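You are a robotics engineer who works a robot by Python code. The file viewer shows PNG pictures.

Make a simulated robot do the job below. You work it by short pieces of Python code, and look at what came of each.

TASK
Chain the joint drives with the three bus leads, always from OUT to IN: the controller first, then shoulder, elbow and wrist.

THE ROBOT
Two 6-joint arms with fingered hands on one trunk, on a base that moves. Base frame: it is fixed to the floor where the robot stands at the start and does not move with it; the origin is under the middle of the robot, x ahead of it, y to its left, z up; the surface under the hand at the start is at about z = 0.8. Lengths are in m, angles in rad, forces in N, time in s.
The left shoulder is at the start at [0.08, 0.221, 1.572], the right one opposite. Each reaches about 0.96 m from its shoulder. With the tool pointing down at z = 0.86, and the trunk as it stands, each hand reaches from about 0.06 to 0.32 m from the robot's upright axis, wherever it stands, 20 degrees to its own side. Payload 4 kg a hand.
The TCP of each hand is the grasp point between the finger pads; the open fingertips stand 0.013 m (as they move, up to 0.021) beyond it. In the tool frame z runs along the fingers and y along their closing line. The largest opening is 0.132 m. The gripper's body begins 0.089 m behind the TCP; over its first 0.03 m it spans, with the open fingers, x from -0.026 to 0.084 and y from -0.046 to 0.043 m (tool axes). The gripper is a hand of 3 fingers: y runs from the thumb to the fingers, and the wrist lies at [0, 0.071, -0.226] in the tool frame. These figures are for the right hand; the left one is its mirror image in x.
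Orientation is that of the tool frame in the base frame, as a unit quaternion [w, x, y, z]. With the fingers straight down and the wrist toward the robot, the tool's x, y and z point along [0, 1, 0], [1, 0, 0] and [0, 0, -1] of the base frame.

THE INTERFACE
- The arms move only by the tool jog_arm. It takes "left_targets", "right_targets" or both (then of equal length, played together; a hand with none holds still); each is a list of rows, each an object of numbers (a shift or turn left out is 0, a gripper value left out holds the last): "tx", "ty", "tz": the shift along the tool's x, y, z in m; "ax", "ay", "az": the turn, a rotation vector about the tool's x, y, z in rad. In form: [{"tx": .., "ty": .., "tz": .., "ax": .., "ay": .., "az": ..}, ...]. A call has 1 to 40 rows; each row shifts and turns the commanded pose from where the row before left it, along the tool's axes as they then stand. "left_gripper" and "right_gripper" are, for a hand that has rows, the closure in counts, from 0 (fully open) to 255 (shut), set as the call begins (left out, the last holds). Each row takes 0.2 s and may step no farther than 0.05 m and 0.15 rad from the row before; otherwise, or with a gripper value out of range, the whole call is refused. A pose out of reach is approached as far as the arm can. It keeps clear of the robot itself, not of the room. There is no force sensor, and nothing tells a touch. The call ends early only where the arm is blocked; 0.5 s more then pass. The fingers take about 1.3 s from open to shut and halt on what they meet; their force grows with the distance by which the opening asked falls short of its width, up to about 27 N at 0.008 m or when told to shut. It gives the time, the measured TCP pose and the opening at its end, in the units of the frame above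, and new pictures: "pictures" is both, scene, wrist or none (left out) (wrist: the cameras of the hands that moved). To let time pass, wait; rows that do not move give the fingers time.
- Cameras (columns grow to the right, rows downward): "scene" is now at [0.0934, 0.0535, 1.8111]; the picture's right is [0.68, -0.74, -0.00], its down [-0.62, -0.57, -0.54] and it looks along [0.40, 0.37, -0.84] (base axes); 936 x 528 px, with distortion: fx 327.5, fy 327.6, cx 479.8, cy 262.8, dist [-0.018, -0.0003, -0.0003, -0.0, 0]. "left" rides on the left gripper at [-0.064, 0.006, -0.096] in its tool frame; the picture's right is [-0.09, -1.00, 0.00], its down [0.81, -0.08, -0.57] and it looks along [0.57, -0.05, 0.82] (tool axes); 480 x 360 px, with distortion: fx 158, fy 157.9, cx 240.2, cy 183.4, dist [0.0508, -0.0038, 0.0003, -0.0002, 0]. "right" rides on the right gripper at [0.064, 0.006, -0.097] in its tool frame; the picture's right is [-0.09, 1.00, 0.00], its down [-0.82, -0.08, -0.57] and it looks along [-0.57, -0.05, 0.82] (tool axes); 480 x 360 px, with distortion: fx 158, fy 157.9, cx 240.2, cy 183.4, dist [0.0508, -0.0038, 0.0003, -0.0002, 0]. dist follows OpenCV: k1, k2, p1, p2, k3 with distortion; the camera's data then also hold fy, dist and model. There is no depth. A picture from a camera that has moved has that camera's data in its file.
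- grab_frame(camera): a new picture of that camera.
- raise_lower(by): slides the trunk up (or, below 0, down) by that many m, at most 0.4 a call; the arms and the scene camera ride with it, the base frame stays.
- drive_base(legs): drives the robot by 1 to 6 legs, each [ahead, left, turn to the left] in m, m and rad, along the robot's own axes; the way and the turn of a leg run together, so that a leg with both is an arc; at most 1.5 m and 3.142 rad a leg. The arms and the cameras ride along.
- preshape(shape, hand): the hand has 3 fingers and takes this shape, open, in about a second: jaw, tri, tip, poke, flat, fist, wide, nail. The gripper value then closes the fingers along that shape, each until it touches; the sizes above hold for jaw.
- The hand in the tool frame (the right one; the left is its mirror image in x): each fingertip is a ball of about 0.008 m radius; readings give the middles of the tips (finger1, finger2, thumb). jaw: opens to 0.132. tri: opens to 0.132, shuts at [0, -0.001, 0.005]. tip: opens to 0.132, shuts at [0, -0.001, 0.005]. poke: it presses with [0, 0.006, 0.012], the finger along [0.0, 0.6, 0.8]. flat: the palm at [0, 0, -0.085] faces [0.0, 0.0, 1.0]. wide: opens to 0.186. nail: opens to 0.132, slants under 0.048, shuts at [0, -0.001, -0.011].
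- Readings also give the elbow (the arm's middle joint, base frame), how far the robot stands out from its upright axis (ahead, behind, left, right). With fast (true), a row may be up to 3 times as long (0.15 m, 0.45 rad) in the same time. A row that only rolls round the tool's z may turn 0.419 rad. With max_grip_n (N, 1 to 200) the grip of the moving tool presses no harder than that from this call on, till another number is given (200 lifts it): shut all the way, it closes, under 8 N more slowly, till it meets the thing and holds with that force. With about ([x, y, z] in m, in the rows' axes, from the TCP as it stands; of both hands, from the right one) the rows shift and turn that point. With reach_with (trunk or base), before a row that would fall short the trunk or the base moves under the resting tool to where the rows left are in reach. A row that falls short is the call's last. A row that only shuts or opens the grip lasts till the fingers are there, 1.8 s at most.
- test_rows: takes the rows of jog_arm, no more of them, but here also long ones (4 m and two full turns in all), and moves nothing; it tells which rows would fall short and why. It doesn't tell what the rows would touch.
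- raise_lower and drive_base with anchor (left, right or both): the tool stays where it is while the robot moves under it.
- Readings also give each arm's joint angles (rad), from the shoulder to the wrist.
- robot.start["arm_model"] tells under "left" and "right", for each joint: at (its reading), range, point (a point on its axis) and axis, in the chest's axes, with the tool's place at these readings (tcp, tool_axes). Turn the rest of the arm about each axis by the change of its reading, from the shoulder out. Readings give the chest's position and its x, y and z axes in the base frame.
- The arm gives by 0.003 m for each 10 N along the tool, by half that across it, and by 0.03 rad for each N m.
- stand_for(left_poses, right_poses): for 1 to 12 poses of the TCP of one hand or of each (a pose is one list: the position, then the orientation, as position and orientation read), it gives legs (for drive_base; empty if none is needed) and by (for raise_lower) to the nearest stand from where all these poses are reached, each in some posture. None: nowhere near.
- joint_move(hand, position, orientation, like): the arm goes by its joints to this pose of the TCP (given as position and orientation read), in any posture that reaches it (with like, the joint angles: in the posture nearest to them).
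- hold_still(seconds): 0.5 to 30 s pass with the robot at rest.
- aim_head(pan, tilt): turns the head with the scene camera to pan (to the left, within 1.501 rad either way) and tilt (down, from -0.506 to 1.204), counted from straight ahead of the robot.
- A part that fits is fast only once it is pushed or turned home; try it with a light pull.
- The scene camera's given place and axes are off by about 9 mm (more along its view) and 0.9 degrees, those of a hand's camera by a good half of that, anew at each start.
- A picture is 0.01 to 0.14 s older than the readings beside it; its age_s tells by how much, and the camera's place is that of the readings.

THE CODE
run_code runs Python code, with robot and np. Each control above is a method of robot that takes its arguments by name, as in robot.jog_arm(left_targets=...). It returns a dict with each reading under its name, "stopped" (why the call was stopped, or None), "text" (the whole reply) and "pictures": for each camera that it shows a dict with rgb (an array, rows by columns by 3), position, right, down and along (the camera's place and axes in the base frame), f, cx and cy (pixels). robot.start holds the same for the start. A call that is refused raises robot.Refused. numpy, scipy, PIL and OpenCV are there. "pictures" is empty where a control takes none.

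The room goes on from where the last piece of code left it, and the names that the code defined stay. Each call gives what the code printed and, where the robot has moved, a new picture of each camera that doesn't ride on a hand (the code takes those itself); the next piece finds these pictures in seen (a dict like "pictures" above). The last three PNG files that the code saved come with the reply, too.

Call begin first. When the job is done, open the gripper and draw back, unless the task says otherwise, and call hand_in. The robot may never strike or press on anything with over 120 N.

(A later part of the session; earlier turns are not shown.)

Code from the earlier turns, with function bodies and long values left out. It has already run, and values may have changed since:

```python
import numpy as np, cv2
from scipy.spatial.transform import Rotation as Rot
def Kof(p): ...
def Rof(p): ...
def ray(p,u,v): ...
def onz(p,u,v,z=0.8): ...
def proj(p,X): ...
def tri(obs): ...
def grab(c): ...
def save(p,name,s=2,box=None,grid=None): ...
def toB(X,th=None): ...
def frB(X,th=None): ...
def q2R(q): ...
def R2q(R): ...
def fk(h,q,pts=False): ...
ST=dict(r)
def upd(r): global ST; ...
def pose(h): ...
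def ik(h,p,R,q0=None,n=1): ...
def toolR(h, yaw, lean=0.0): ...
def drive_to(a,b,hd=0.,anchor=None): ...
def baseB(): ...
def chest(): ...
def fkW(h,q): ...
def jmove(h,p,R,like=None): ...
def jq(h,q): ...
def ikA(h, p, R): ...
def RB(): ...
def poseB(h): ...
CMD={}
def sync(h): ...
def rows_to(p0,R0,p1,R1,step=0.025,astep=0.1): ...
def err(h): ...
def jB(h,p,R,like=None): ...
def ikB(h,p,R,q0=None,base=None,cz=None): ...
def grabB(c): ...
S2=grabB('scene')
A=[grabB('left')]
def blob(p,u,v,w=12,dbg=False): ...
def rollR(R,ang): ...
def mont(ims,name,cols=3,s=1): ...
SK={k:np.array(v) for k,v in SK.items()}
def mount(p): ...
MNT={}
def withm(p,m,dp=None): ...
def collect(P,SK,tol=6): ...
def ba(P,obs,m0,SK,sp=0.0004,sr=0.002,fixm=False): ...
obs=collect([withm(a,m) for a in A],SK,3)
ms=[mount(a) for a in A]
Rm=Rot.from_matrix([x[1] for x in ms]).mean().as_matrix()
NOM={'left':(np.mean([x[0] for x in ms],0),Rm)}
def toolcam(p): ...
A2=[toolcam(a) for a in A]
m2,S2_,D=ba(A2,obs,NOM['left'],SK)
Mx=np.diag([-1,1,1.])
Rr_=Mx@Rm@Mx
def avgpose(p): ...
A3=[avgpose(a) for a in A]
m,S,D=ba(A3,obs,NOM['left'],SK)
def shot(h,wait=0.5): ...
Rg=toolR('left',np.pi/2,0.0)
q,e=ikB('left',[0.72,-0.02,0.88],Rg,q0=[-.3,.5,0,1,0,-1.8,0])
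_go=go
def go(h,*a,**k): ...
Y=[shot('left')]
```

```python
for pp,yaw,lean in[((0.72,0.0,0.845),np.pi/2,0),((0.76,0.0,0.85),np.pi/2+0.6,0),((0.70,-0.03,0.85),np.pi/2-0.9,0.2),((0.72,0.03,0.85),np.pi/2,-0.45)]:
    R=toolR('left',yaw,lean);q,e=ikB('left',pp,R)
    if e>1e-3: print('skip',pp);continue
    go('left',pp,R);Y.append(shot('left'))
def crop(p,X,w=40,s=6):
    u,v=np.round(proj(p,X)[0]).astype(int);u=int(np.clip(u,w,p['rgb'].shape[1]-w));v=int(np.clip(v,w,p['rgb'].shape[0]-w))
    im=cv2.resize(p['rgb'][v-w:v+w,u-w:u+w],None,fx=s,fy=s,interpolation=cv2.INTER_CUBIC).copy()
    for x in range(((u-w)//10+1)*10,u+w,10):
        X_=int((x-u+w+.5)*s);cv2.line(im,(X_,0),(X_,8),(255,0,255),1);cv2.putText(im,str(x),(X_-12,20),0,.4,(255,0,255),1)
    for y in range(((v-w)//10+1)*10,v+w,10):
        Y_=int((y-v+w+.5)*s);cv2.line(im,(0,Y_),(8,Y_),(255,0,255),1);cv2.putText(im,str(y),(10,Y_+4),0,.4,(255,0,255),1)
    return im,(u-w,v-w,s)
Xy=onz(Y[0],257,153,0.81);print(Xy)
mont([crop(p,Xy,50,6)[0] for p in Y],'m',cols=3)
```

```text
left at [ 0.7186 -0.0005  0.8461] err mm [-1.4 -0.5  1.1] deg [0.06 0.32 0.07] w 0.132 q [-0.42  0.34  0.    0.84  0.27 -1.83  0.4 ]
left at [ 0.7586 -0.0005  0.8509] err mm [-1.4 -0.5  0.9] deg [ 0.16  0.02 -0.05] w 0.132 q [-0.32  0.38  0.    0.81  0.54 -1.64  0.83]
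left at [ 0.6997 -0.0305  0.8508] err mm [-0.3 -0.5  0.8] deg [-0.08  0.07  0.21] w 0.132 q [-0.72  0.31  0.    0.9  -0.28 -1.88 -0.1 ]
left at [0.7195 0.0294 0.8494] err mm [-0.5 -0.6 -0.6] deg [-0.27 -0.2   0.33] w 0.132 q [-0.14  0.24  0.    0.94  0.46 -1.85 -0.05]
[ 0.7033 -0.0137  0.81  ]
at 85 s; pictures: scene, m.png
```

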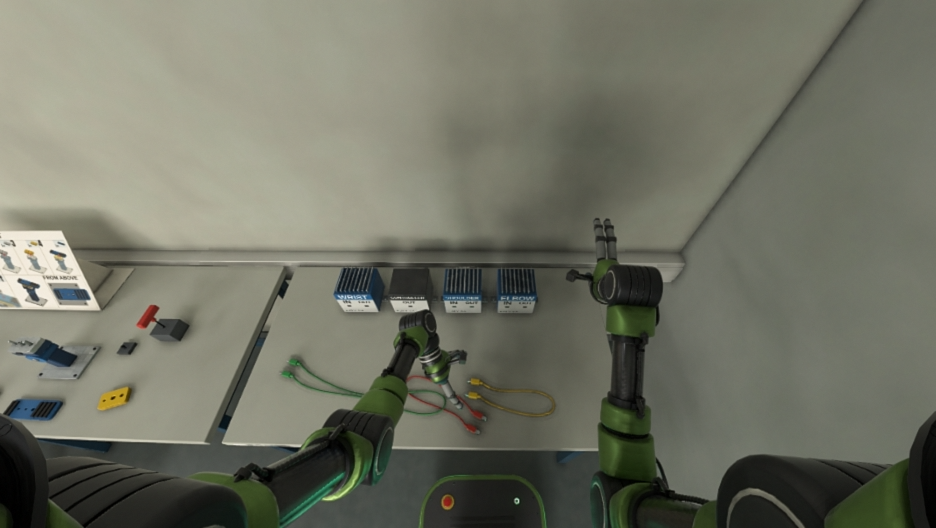

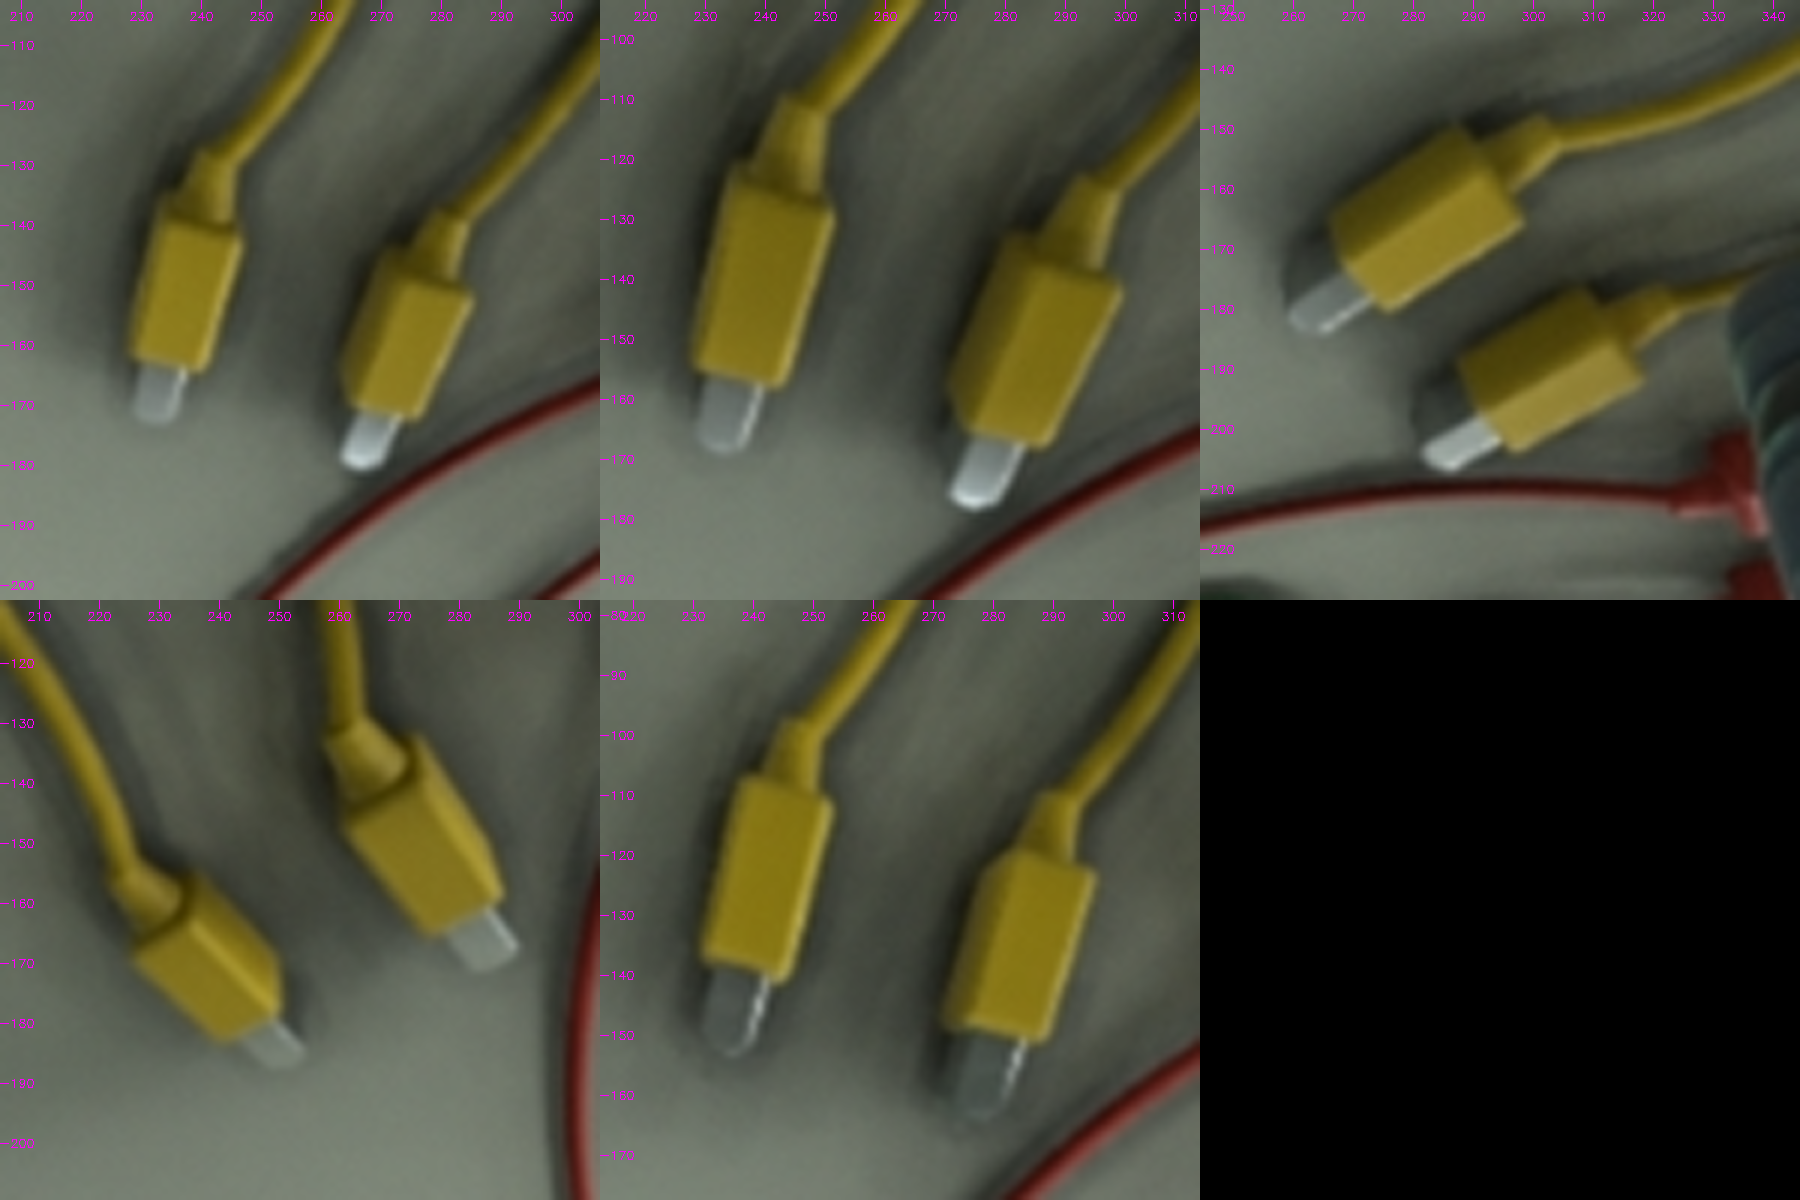

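```python
def show(P,X,w=50,s=6,cols=3,name='m',over=None):
    global MP
    cs=[crop(p,X,w,s) for p in P];MP=dict(P=P,c=[c[1] for c in cs],cols=cols,sz=2*w*s)
    ims=[]
    for p,(im,(u0,v0,s_)) in zip(P,cs):
        if over is not None:
            for seg in over:
                q=(proj(p,np.array(seg))-[u0,v0]+.5)*s_-.5
                if len(q)==1: cv2.circle(im,tuple(np.round(q[0]).astype(int)),3,(0,255,255),1)
                else: cv2.polylines(im,[np.round(q*16).astype(np.int32)],False,(0,255,255),1,cv2.LINE_AA,4)
        ims.append(im)
    mont(ims,name,cols=min(cols,len(ims)))
def mp(x,y):
    i=int(y//MP['sz'])*MP['cols']+int(x//MP['sz']);u0,v0,s=MP['c'][i]
    return (MP['P'][i],u0+(x%MP['sz']+.5)/s-.5,v0+(y%MP['sz']+.5)/s-.5)
def T(*pts): return tri([mp(*q) for q in pts])
show(Y,Xy,name='tmp')
C=dict(RL=T((165,222),(735,195),(1475,172),(132,962)),RR=T((243,232),(835,208),(1525,222),(190,915),(835,803)),FR=T((207,373),(786,388),(1392,312),(282,1010),(792,982)),FL=T((131,362),(693,375),(1345,268),(225,1045),(702,962)),
 bRL=T((165,192),(735,165),(1457,122)),tip=T((155,423),(720,453),(1305,327),(295,1063),(730,1055)))
for k,v in C.items(): print(k,v)
print(onz(*mp(195,872),0.8),onz(*mp(280,965),0.8),onz(*mp(1457,122),0.8),onz(*mp(1328,215),0.8))
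import os;os.remove('tmp.png')
```

```text
RL (array([ 0.728 , -0.0275,  0.8157]), [array([-0.1,  0.1]), array([0. , 0.4]), array([ 0.4, -0.5]), array([0.2, 0. ])])
RR (array([ 0.7151, -0.0263,  0.8139]), [array([0.2, 0.2]), array([0. , 0.8]), array([-0.3, -0.5]), array([ 0.6, -0.2]), array([-0.2, -1.2])])
FR (array([ 0.7187, -0.0014,  0.8145]), [array([-0.1, -0.4]), array([0.1, 0.3]), array([-1. ,  0.2]), array([ 0.8, -0. ]), array([ 0.1, -1.5])])
FL (array([ 0.7317, -0.0028,  0.8154]), [array([ 0.3, -0.3]), array([0.4, 0.2]), array([-1.5, -0.2]), array([0.4, 0.4]), array([ 0.5, -1.3])])
bRL (array([ 0.7284, -0.0281,  0.8016]), [array([-0.1, -0.4]), array([-0.1, -0.3]), array([-0.3,  0.6])])
tip (array([0.727 , 0.0102, 0.8138]), [array([ 0. , -0.3]), array([0.5, 0.1]), array([-1. ,  0.3]), array([0.4, 0. ]), array([-0.1, -1.1])])
[ 0.7169 -0.0249  0.8   ] [0.7211 0.     0.8   ] [ 0.7278 -0.0285  0.8   ] [ 0.7317 -0.0039  0.8   ]
at 85 s; pictures: none, as the robot has not moved
```

```python
def rect(p,O,U,V,hw=0.02,hh=0.02,res=0.0001,tick=0.005):
    O,U,V=map(np.array,(O,U,V))
    xs=np.arange(-hw,hw,res);ys=np.arange(hh,-hh,-res)
    X=O+xs[None,:,None]*U+ys[:,None,None]*V
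    q=proj(p,X.reshape(-1,3)).reshape(len(ys),len(xs),2).astype(np.float32)
    im=cv2.remap(p['rgb'],q[...,0],q[...,1],cv2.INTER_CUBIC).copy()
    if tick:
        for i in range(-int(hw/tick),int(hw/tick)+1):
            for j in range(-int(hh/tick),int(hh/tick)+1):
                cv2.circle(im,(int(round((hw+i*tick)/res)),int(round((hh-j*tick)/res))),3 if i==j==0 else 1,(255,0,255),-1)
    return im
AC=[withm(a,MNT['left']) for a in A3]
ims=[rect(AC[i],SK[k],[0,-1,0],[0,0,1]) for i,k in[(12,'cOUT'),(3,'sIN'),(3,'sOUT'),(7,'cOUT')]]
ax=np.array([.143,.99,0]);ax/=np.linalg.norm(ax);sd=np.array([ax[1],-ax[0],0])
O=np.array([.7252,-.0021,.808])
ims+=[rect(Y[1],O+[0,0,.0055],sd,ax),rect(Y[4],O+[0,0,.0055],sd,ax),rect(Y[2],O+sd*.004,ax,[0,0,1]),rect(Y[3],O-sd*.004,ax,[0,0,1])]
mont([np.clip(i*1.3,0,255).astype(np.uint8) for i in ims],'m',cols=4)
save(np.clip(Y[1]['rgb']*1.4,0,255).astype(np.uint8),'y1',s=5,box=(200,80,420,220),grid=20)
```

```text
at 85 s; pictures: m.png, y1.png
```

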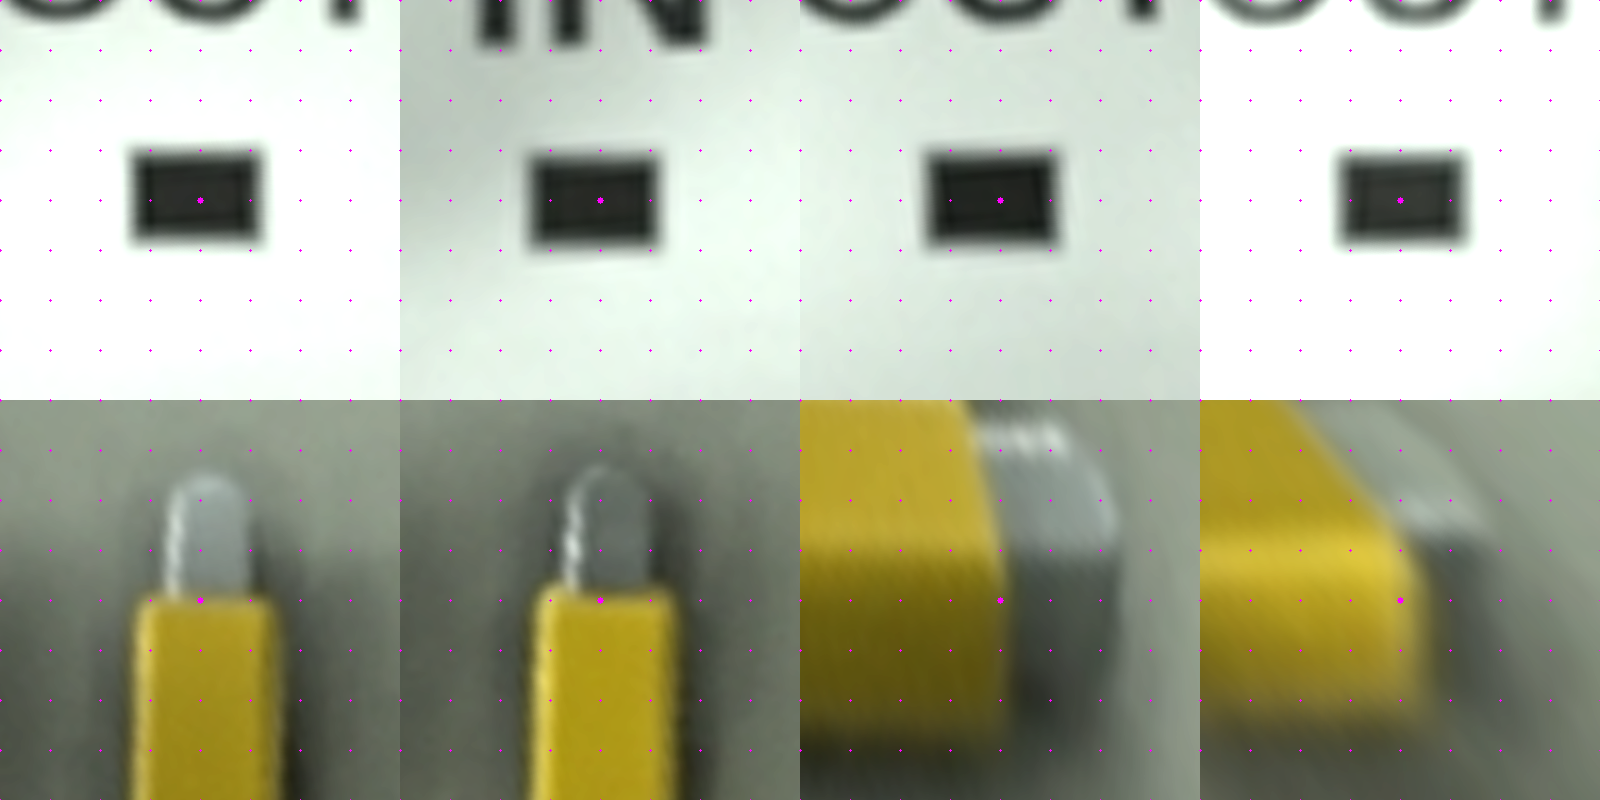

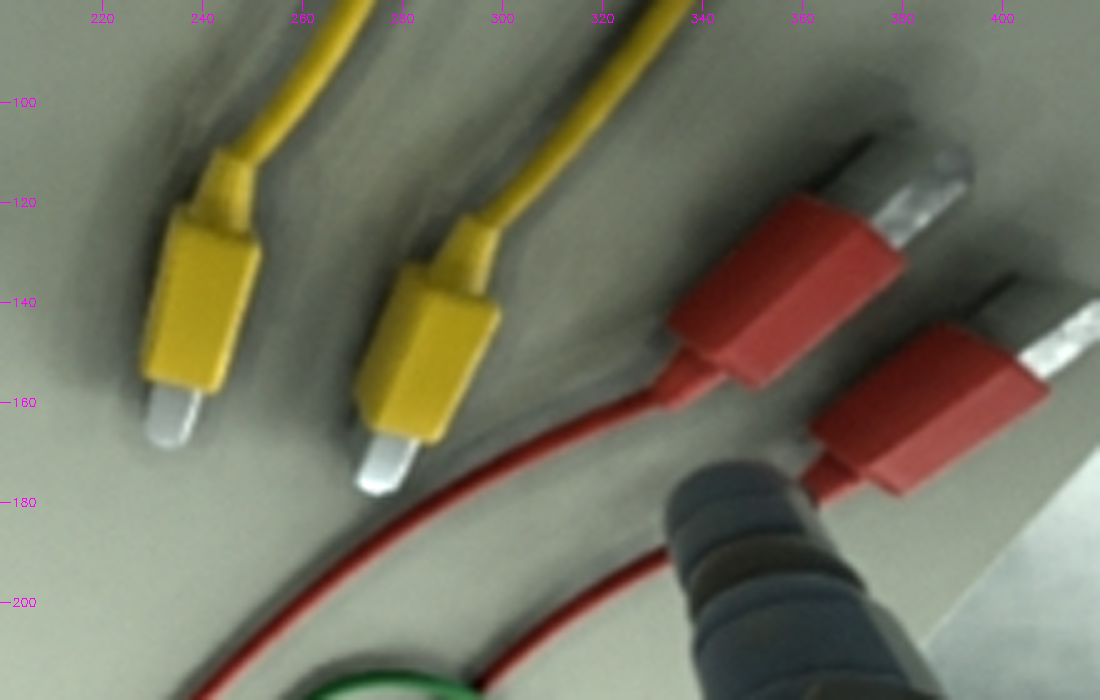

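```python
go('left',[0.725,-0.015,0.865],toolR('left',np.pi/2-0.14,0))
def grip(h,g,**kw):
    r=upd(robot.jog_arm(**{h+'_targets':[dict(tx=0)],h+'_gripper':int(g)},**kw));print(h,'grip',g,'w',ST[h+'_grip_width'],np.array(ST[h+'_fingertips']).round(4).tolist());return r
ims=[]
for sh in['tip','tri','nail']:
    upd(robot.preshape(shape=sh,hand='left'));print(sh,ST['left_fingertips'])
    for g in(170,222):
        grip('left',g);ims.append(shot('left'))
mont(ims,'m',cols=2,s=2)
```

```text
left at [ 0.7239 -0.0149  0.8639] err mm [-1.1  0.1 -1.1] deg [ 0.31 -0.08 -0.1 ] w 0.132 q [-0.46  0.36  0.    0.88  0.21 -1.9   0.32]
tip [[-0.0114, 0.0739, 0.0051], [0.0123, 0.0738, 0.0047], [0.0001, -0.0751, 0.0039]]
left grip 170 w 0.0431 [[-0.0118, 0.0296, 0.005], [0.0115, 0.0295, 0.0047], [-0.0001, -0.0302, 0.0042]]
left grip 222 w 0.0166 [[-0.0119, 0.0148, 0.0054], [0.0124, 0.0152, 0.0052], [-0.0001, -0.016, 0.0034]]
tri [[-0.0123, 0.0717, 0.0059], [0.0115, 0.0715, 0.0056], [0.0004, -0.0724, 0.0051]]
left grip 170 w 0.044 [[-0.0121, 0.0296, 0.0048], [0.0117, 0.03, 0.0044], [-0.0004, -0.0302, 0.0034]]
left grip 222 w 0.0171 [[-0.0118, 0.0152, 0.005], [0.0119, 0.0158, 0.0049], [-0.0006, -0.0167, 0.0041]]
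nail [[-0.0119, 0.0707, 0.006], [0.012, 0.0708, 0.0057], [-0.0005, -0.0731, 0.0062]]
left grip 170 w 0.044 [[-0.0122, 0.0295, -0.0114], [0.0114, 0.0293, -0.0109], [0.0003, -0.0306, -0.0118]]
left grip 222 w 0.018 [[-0.0119, 0.0157, -0.0113], [0.0113, 0.016, -0.0118], [-0.0001, -0.0171, -0.0122]]
at 103 s; pictures: scene
```

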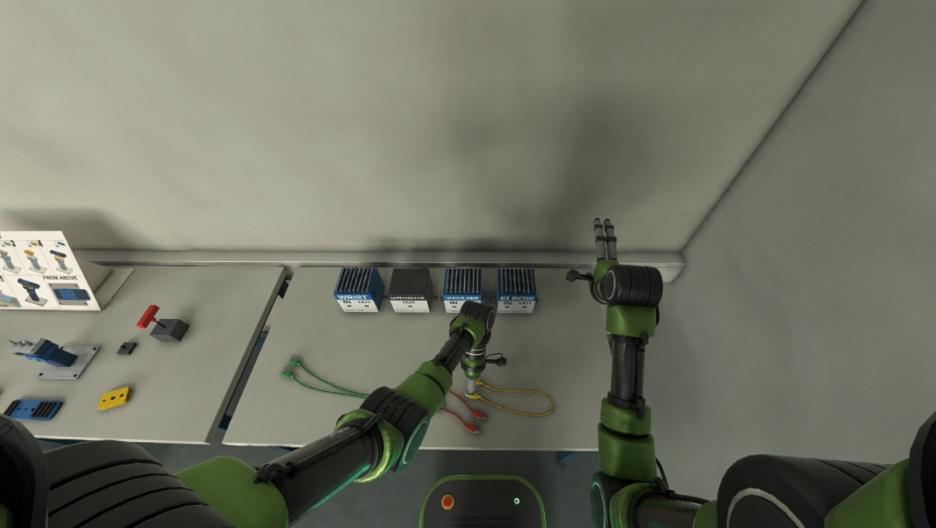

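View /workdir/runs/start0/m.png

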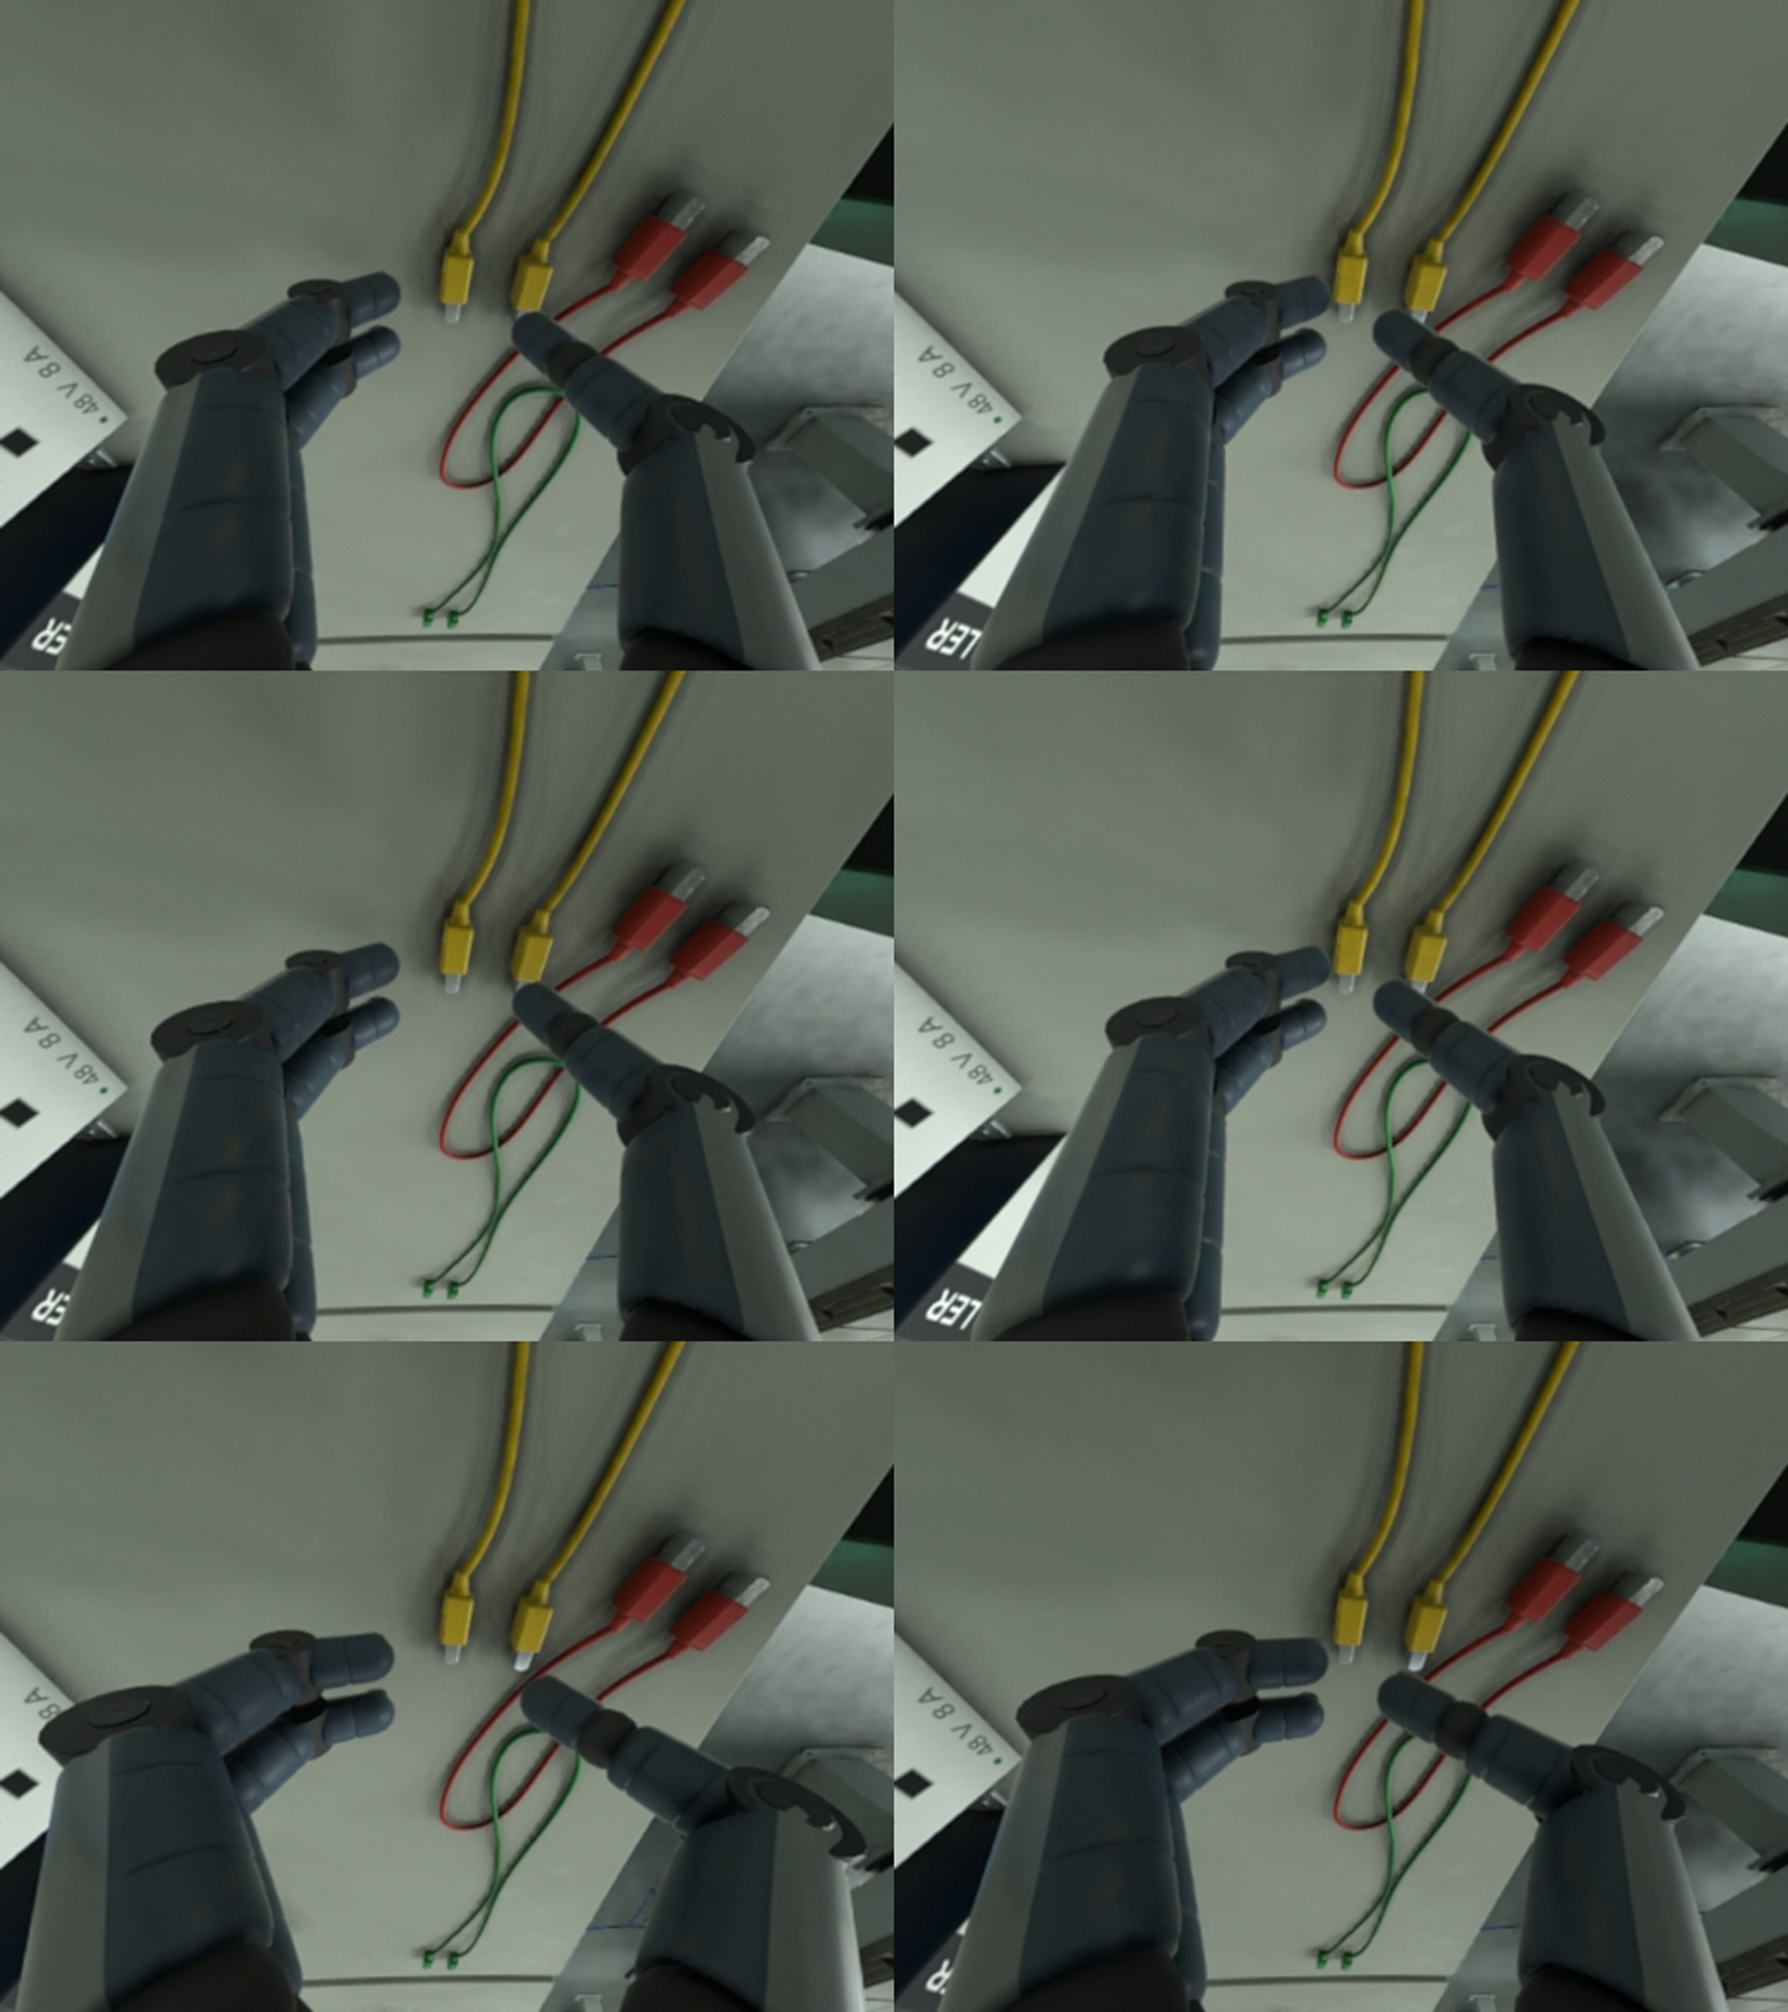

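```python
def tipsov(p,tips,s=6,box=(170,120,330,220),m=None):
    m=m or MNT[p['name']];q=withm(p,m);t,R=q['tool']
    x0,y0,x1,y1=box;im=cv2.resize(np.clip(p['rgb'][y0:y1,x0:x1]*1.5,0,255).astype(np.uint8),None,fx=s,fy=s,interpolation=cv2.INTER_CUBIC).copy()
    for c in tips:
        C=t+R@np.array(c);d=C-q['position'];d/=np.linalg.norm(d);e1=np.cross(d,[0.1,0.2,1]);e1/=np.linalg.norm(e1);e2=np.cross(d,e1)
        th=np.linspace(0,2*np.pi,40);X=C+0.008*(np.outer(np.cos(th),e1)+np.outer(np.sin(th),e2))
        w=(proj(q,X)-[x0,y0]+.5)*s-.5;cv2.polylines(im,[np.round(w*16).astype(np.int32)],False,(0,255,255),1,cv2.LINE_AA,4)
    return im
FT=ims
o=[tipsov(FT[0],[[-.0118,.0296,.005],[.0118,.0296,.005],[0,-.0302,.004]]),tipsov(FT[1],[[-.0118,.0152,.005],[.0118,.0152,.005],[0,-.016,.004]]),tipsov(FT[4],[[-.0118,.0296,-.0112],[.0118,.0296,-.0112],[0,-.0306,-.012]]),tipsov(FT[5],[[-.0118,.0158,-.0115],[.0118,.0158,-.0115],[0,-.017,-.012]])]
mont(o,'m',cols=2)
```

```text
at 103 s; pictures: m.png
```

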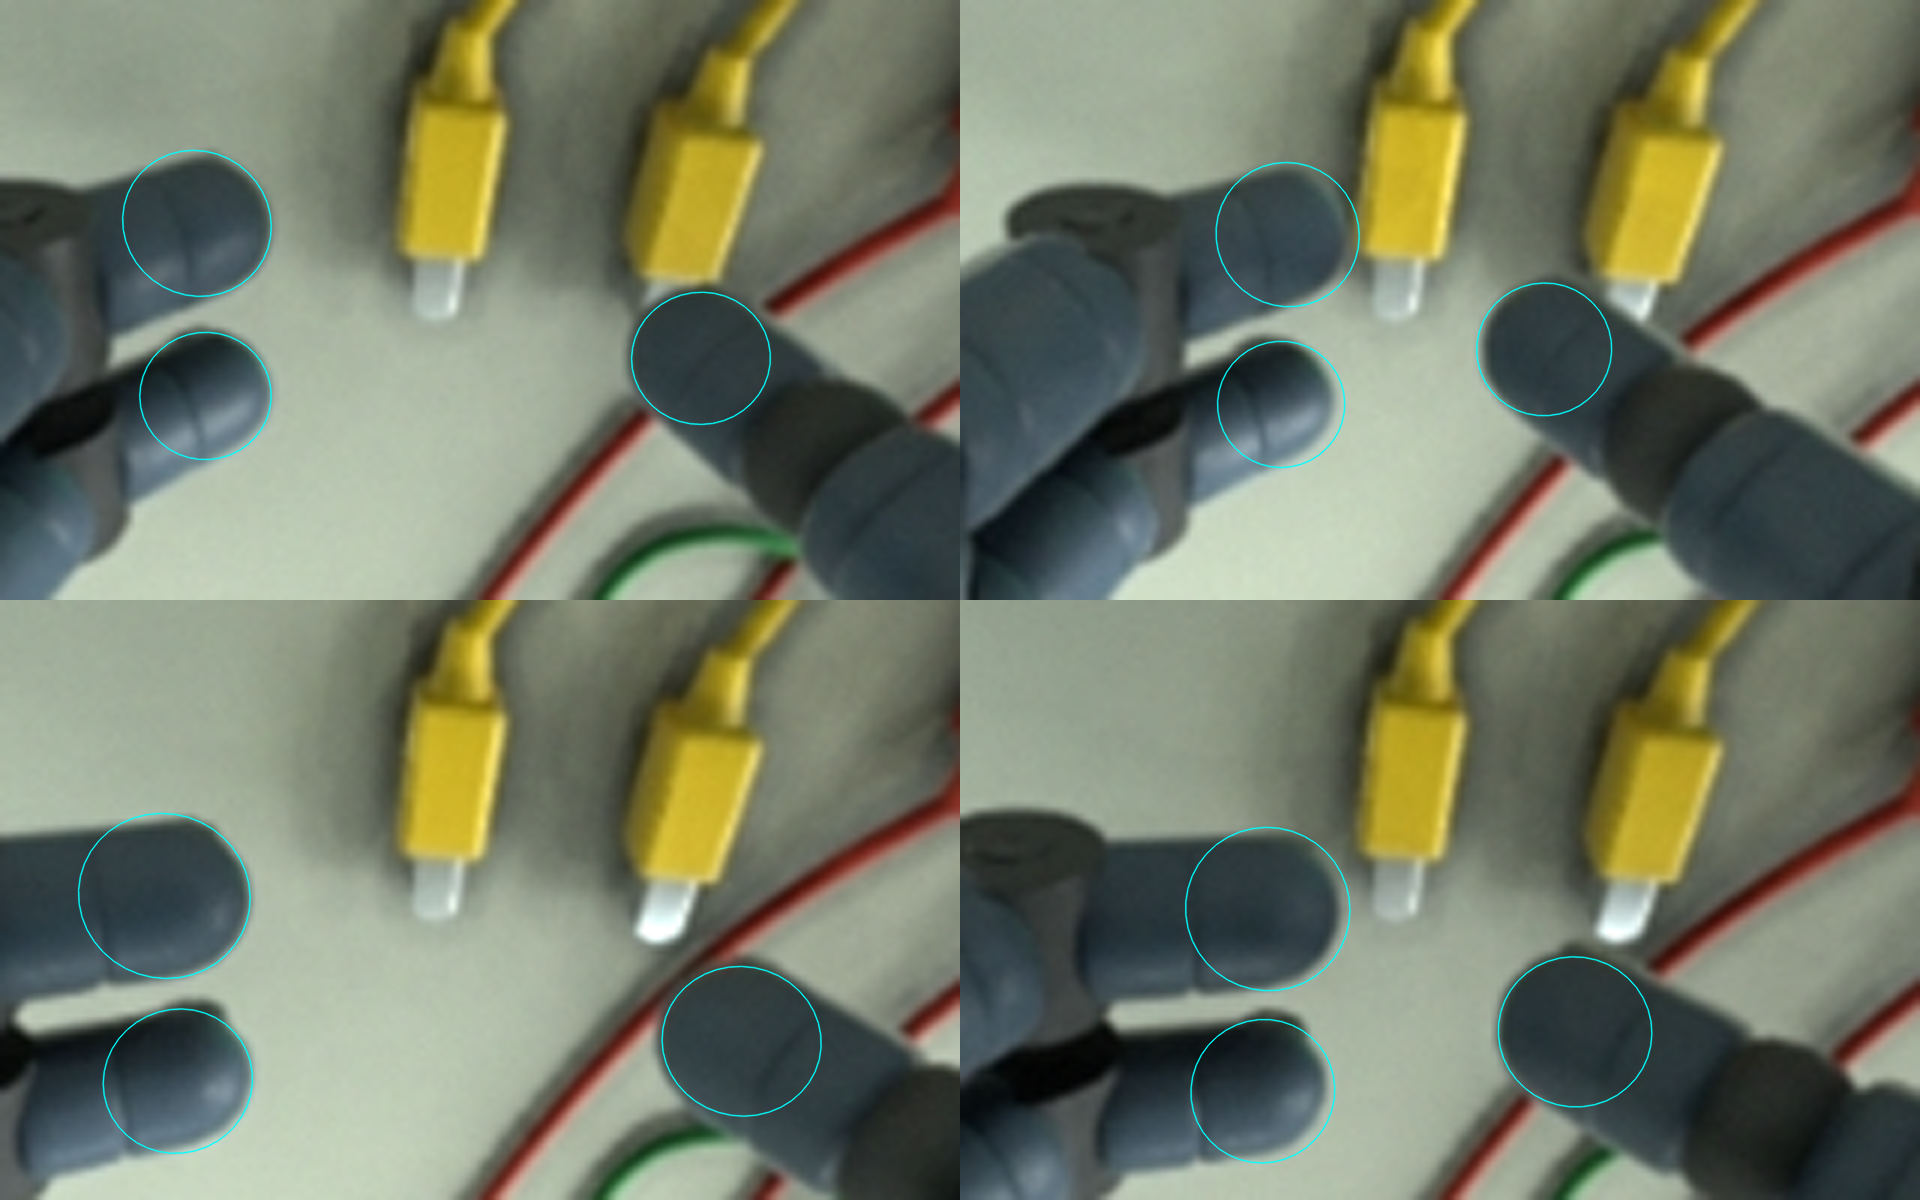

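```python
upd(robot.preshape(shape='jaw',hand='left'));grip('left',170)
go('left',[0.775,0.05,0.84],toolR('left',np.pi/2-0.14,0))
for z in(0.820,0.817,0.815,0.813,0.811,0.809,0.807):
    go('left',[0.775,0.05,z],quiet=True);e=err('left');print(z,e[0].round(1),np.array(ST['left_fingertips'])[:,1:].round(4).tolist(),ST['chest position'][2])
    if e[0][2]>2.2 or np.mean(np.array(ST['left_fingertips'])[:,2])<0.0025: break
go('left',[0.775,0.05,0.84])
```

```text
left grip 170 w 0.0439 [[-0.0117, 0.0299, 0.005], [0.0121, 0.0301, 0.005], [0.0004, -0.0312, 0.0043]]
left at [0.7763 0.0501 0.8408] err mm [1.3 0.1 0.8] deg [ 0.16 -0.04 -0.1 ] w 0.0438 q [-0.3   0.54  0.    0.5   0.1  -1.73  0.14]
!! t: 109.2
left_position: [0.7055, 0.3224, 0.8327]
left_orientation: [-0.001, 0.624, 0.781, 0.001]
left_grip_width: 0.0436
left_shape: jaw
left_fingertips: [[-0.0117, 0.0299, 0.005], [0.0121, 0.0301, 0.005], [0.0004, -0.0312, 0.0043]]
left_joint angles: [-0.305, 0.672, 0.0, 0.202, 0.099, -1.562, 0.122
0.82 [-0.9 -0.1 12.7] [[0.0299, 0.005], [0.0301, 0.005], [-0.0312, 0.0043]] 1.5771
left at [0.7743 0.0503 0.852 ] err mm [-0.7  0.3 12. ] deg [ 0.16 -0.04 -0.1 ] w 0.0436 q [-0.3   0.49  0.    0.62  0.1  -1.8   0.15]
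!! t: 110.1
left_position: [0.7056, 0.3229, 0.852]
left_orientation: [-0.001, 0.624, 0.781, 0.001]
left_grip_width: 0.0436
left_shape: jaw
left_fingertips: [[-0.0117, 0.0299, 0.005], [0.0121, 0.0301, 0.005], [0.0004, -0.0312, 0.0043]]
left_joint angles: [-0.304, 0.494, 0.0, 0.616, 0.103, -1.798, 0.147]
at 110 s; pictures: scene
```

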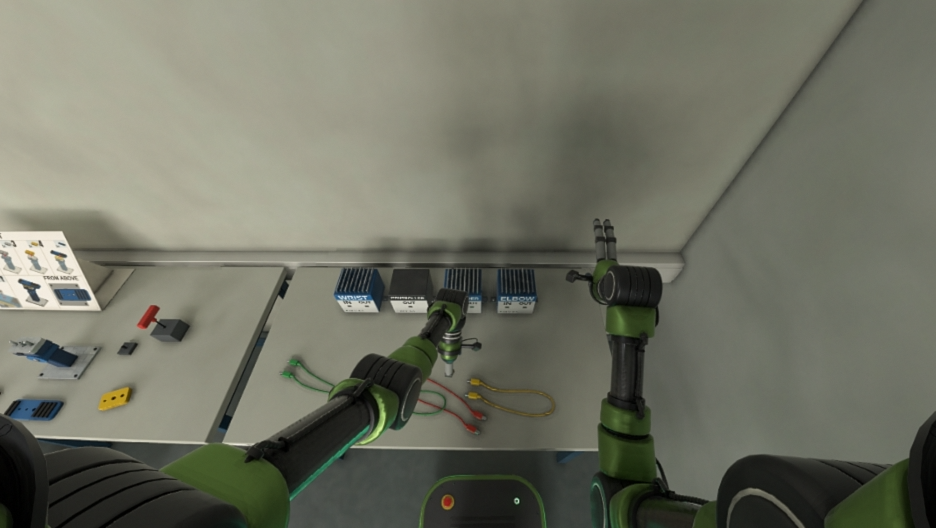

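```python
def go(h,*a,**k):
    r=_go(h,*a,**k)
    e=err(h)
    if np.linalg.norm(e[0])>8 or np.linalg.norm(e[1])>3:
        print('!! short/blocked; resync',[l for l in r['text'].split('\n') if ':' not in l[:28]]);sync(h);r['short']=True
    return r
def lift(by,anchor=None):
    kw={} if anchor is None else dict(anchor=anchor)
    r=upd(robot.raise_lower(by=float(by),**kw))
    for h in('left','right'): sync(h)
    print('chest z',ST['chest position'][2],'left',poseB('left')[0],'right',poseB('right')[0])
lift(-0.05,'left')
go('left',[0.775,0.05,0.83],toolR('left',np.pi/2-0.14,0))
for z in(0.820,0.817,0.815,0.813,0.811,0.809,0.807):
    go('left',[0.775,0.05,z],quiet=True);e=err('left');print(z,e[0].round(1),np.array(ST['left_fingertips'])[:,1:].round(4).tolist(),ST['chest position'][2])
    if e[0][2]>2.2 or np.mean(np.array(ST['left_fingertips'])[:,2])<0.0025: break
go('left',[0.775,0.05,0.84])
```

```text
chest z 1.5358 left [0.7752 0.0498 0.8528] right [ 0.8982 -0.3064  1.1771]
left at [0.7727 0.0508 0.8287] err mm [-2.3  0.8 -1.3] deg [ 0.22 -0.14 -0.1 ] w 0.0436 q [-0.3   0.43  0.    0.78  0.1  -1.9   0.16]
0.82 [-1.4  1.6 -0.3] [[0.0299, 0.005], [0.0301, 0.005], [-0.0312, 0.0043]] 1.5358
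0.817 [-2.   1.4 -1.2] [[0.0299, 0.005], [0.0301, 0.005], [-0.0312, 0.0043]] 1.5358
0.815 [-1.1  0.7  0.7] [[0.0299, 0.005], [0.0301, 0.005], [-0.0312, 0.0043]] 1.5358
0.813 [-0.7  0.7  2.5] [[0.0299, 0.005], [0.0301, 0.005], [-0.0312, 0.0043]] 1.5357
left at [0.7743 0.0502 0.8393] err mm [-0.7  0.2 -0.7] deg [ 0.22 -0.14 -0.1 ] w 0.043 q [-0.3   0.42  0.    0.83  0.11 -1.94  0.16]
at 116 s; pictures: scene
```

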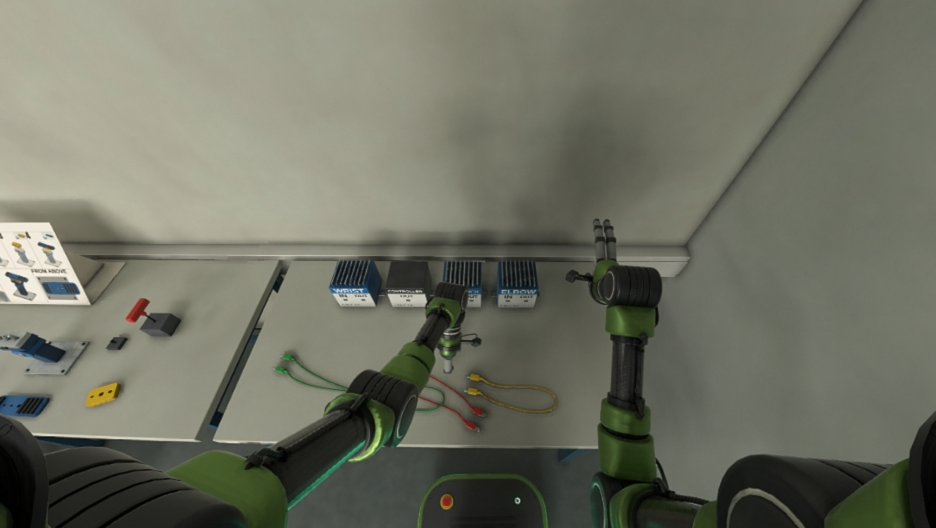

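```python
for z in(0.822,0.816,0.813,0.811,0.809):
    go('left',[0.775,0.05,z],quiet=True);upd(robot.hold_still(seconds=0.5));e=err('left');print(z,e[0].round(1),e[1].round(2),np.array(ST['left_fingertips'])[:,1:].round(4).tolist(),ST['left_grip_width'],ST['left_joint angles'])
    if e[0][2]>5 or np.mean(np.array(ST['left_fingertips'])[:,2])<0.0025: break
p=shot('left');save(p,'l')
go('left',[0.775,0.05,0.84])
```

```text
0.822 [-1.2  1.4 -0.4] [ 0.16 -0.04 -0.1 ] [[0.0299, 0.005], [0.0301, 0.005], [-0.0312, 0.0043]] 0.043 [-0.304, 0.456, 0.0, 0.716, 0.103, -1.861, 0.152]
0.816 [-0.7  0.7 -0.3] [ 0.16 -0.04 -0.1 ] [[0.0299, 0.005], [0.0301, 0.005], [-0.0312, 0.0043]] 0.043 [-0.304, 0.476, 0.0, 0.661, 0.103, -1.826, 0.148]
0.813 [-0.7 -0.1  0.9] [ 0.31 -0.08 -0.1 ] [[0.0286, 0.005], [0.0301, 0.005], [-0.0312, 0.0043]] 0.0438 [-0.304, 0.485, 0.0, 0.642, 0.103, -1.817, 0.148]
0.811 [ 0.1 -1.9  5. ] [0.   0.   0.22] [[0.0301, 0.0049], [0.0301, 0.005], [-0.0312, 0.0043]] 0.0426 [-0.302, 0.49, 0.0, 0.634, 0.108, -1.813, 0.15]
0.809 [ 0.6 -2.   6.7] [-0.1  -0.06  0.22] [[0.0303, 0.0049], [0.0288, 0.0042], [-0.0313, 0.0038]] 0.0441 [-0.302, 0.497, 0.0, 0.618, 0.108, -1.806, 0.148]
left at [0.7752 0.0506 0.8398] err mm [ 0.2  0.6 -0.2] deg [-0.16  0.04  0.22] w 0.0432 q [-0.3   0.42  0.    0.84  0.11 -1.94  0.16]
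at 124 s; pictures: scene, l.png
```

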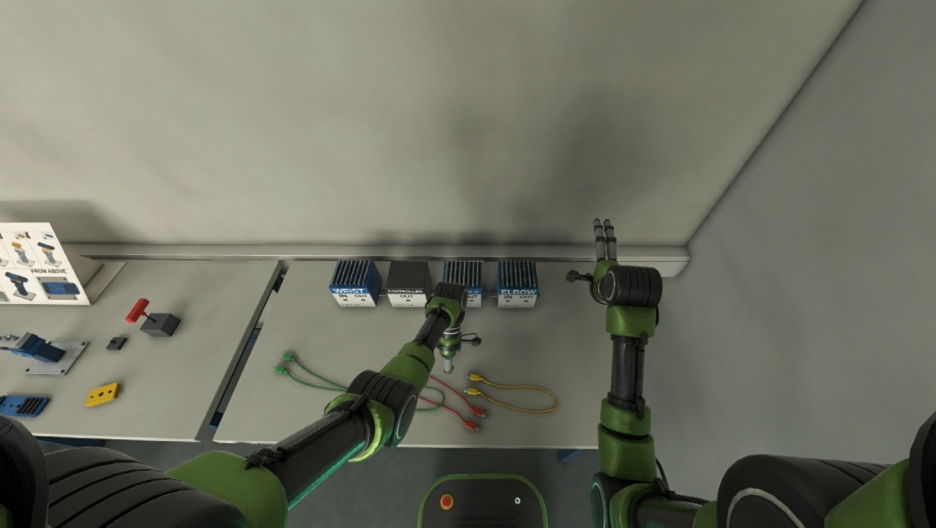

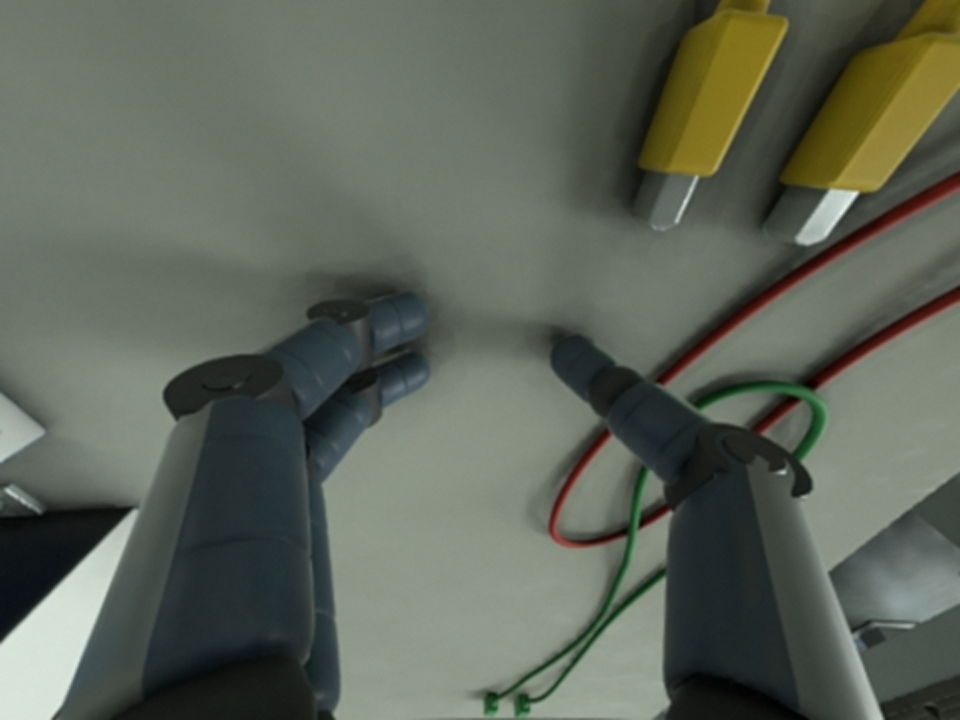

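```python
Y.append(p)
PD=dict(L=.025,W=.018,H=.014,l=.0125,w=.012,h=.008)
def plugsegs(O,R,D=None):
    # O: centre of body's front face; R columns: forward, wide direction, thin direction
    D=D or PD
    def box(x0,x1,w,h):
        c=lambda x,i,j:O+R@np.array([x,i*w/2,j*h/2])
        ring=[(1,1),(1,-1),(-1,-1),(-1,1),(1,1)]
        return [[c(x0,*k) for k in ring],[c(x1,*k) for k in ring]]+[[c(x0,*k),c(x1,*k)] for k in ring[:4]]
    return box(-D['L'],0,D['W'],D['H'])+box(0,D['l'],D['w'],D['h'])
def plugR(yaw,roll=0,pitch=0): return Rot.from_euler('ZYX',[yaw,-pitch,roll]).as_matrix()
save(np.clip(p['rgb']*1.5,0,255).astype(np.uint8),'l',s=8,box=(300,0,480,135),grid=10)
show(Y,np.array([.722,-.008,.808]),w=35,s=8,over=plugsegs(np.array([.7252,-.0021,.808]),plugR(np.pi/2-.143,np.pi/2),dict(L=.025,W=.016,H=.0135,l=.0125,w=.0117,h=.008)))
```

```text
at 124 s; pictures: l.png, m.png
```

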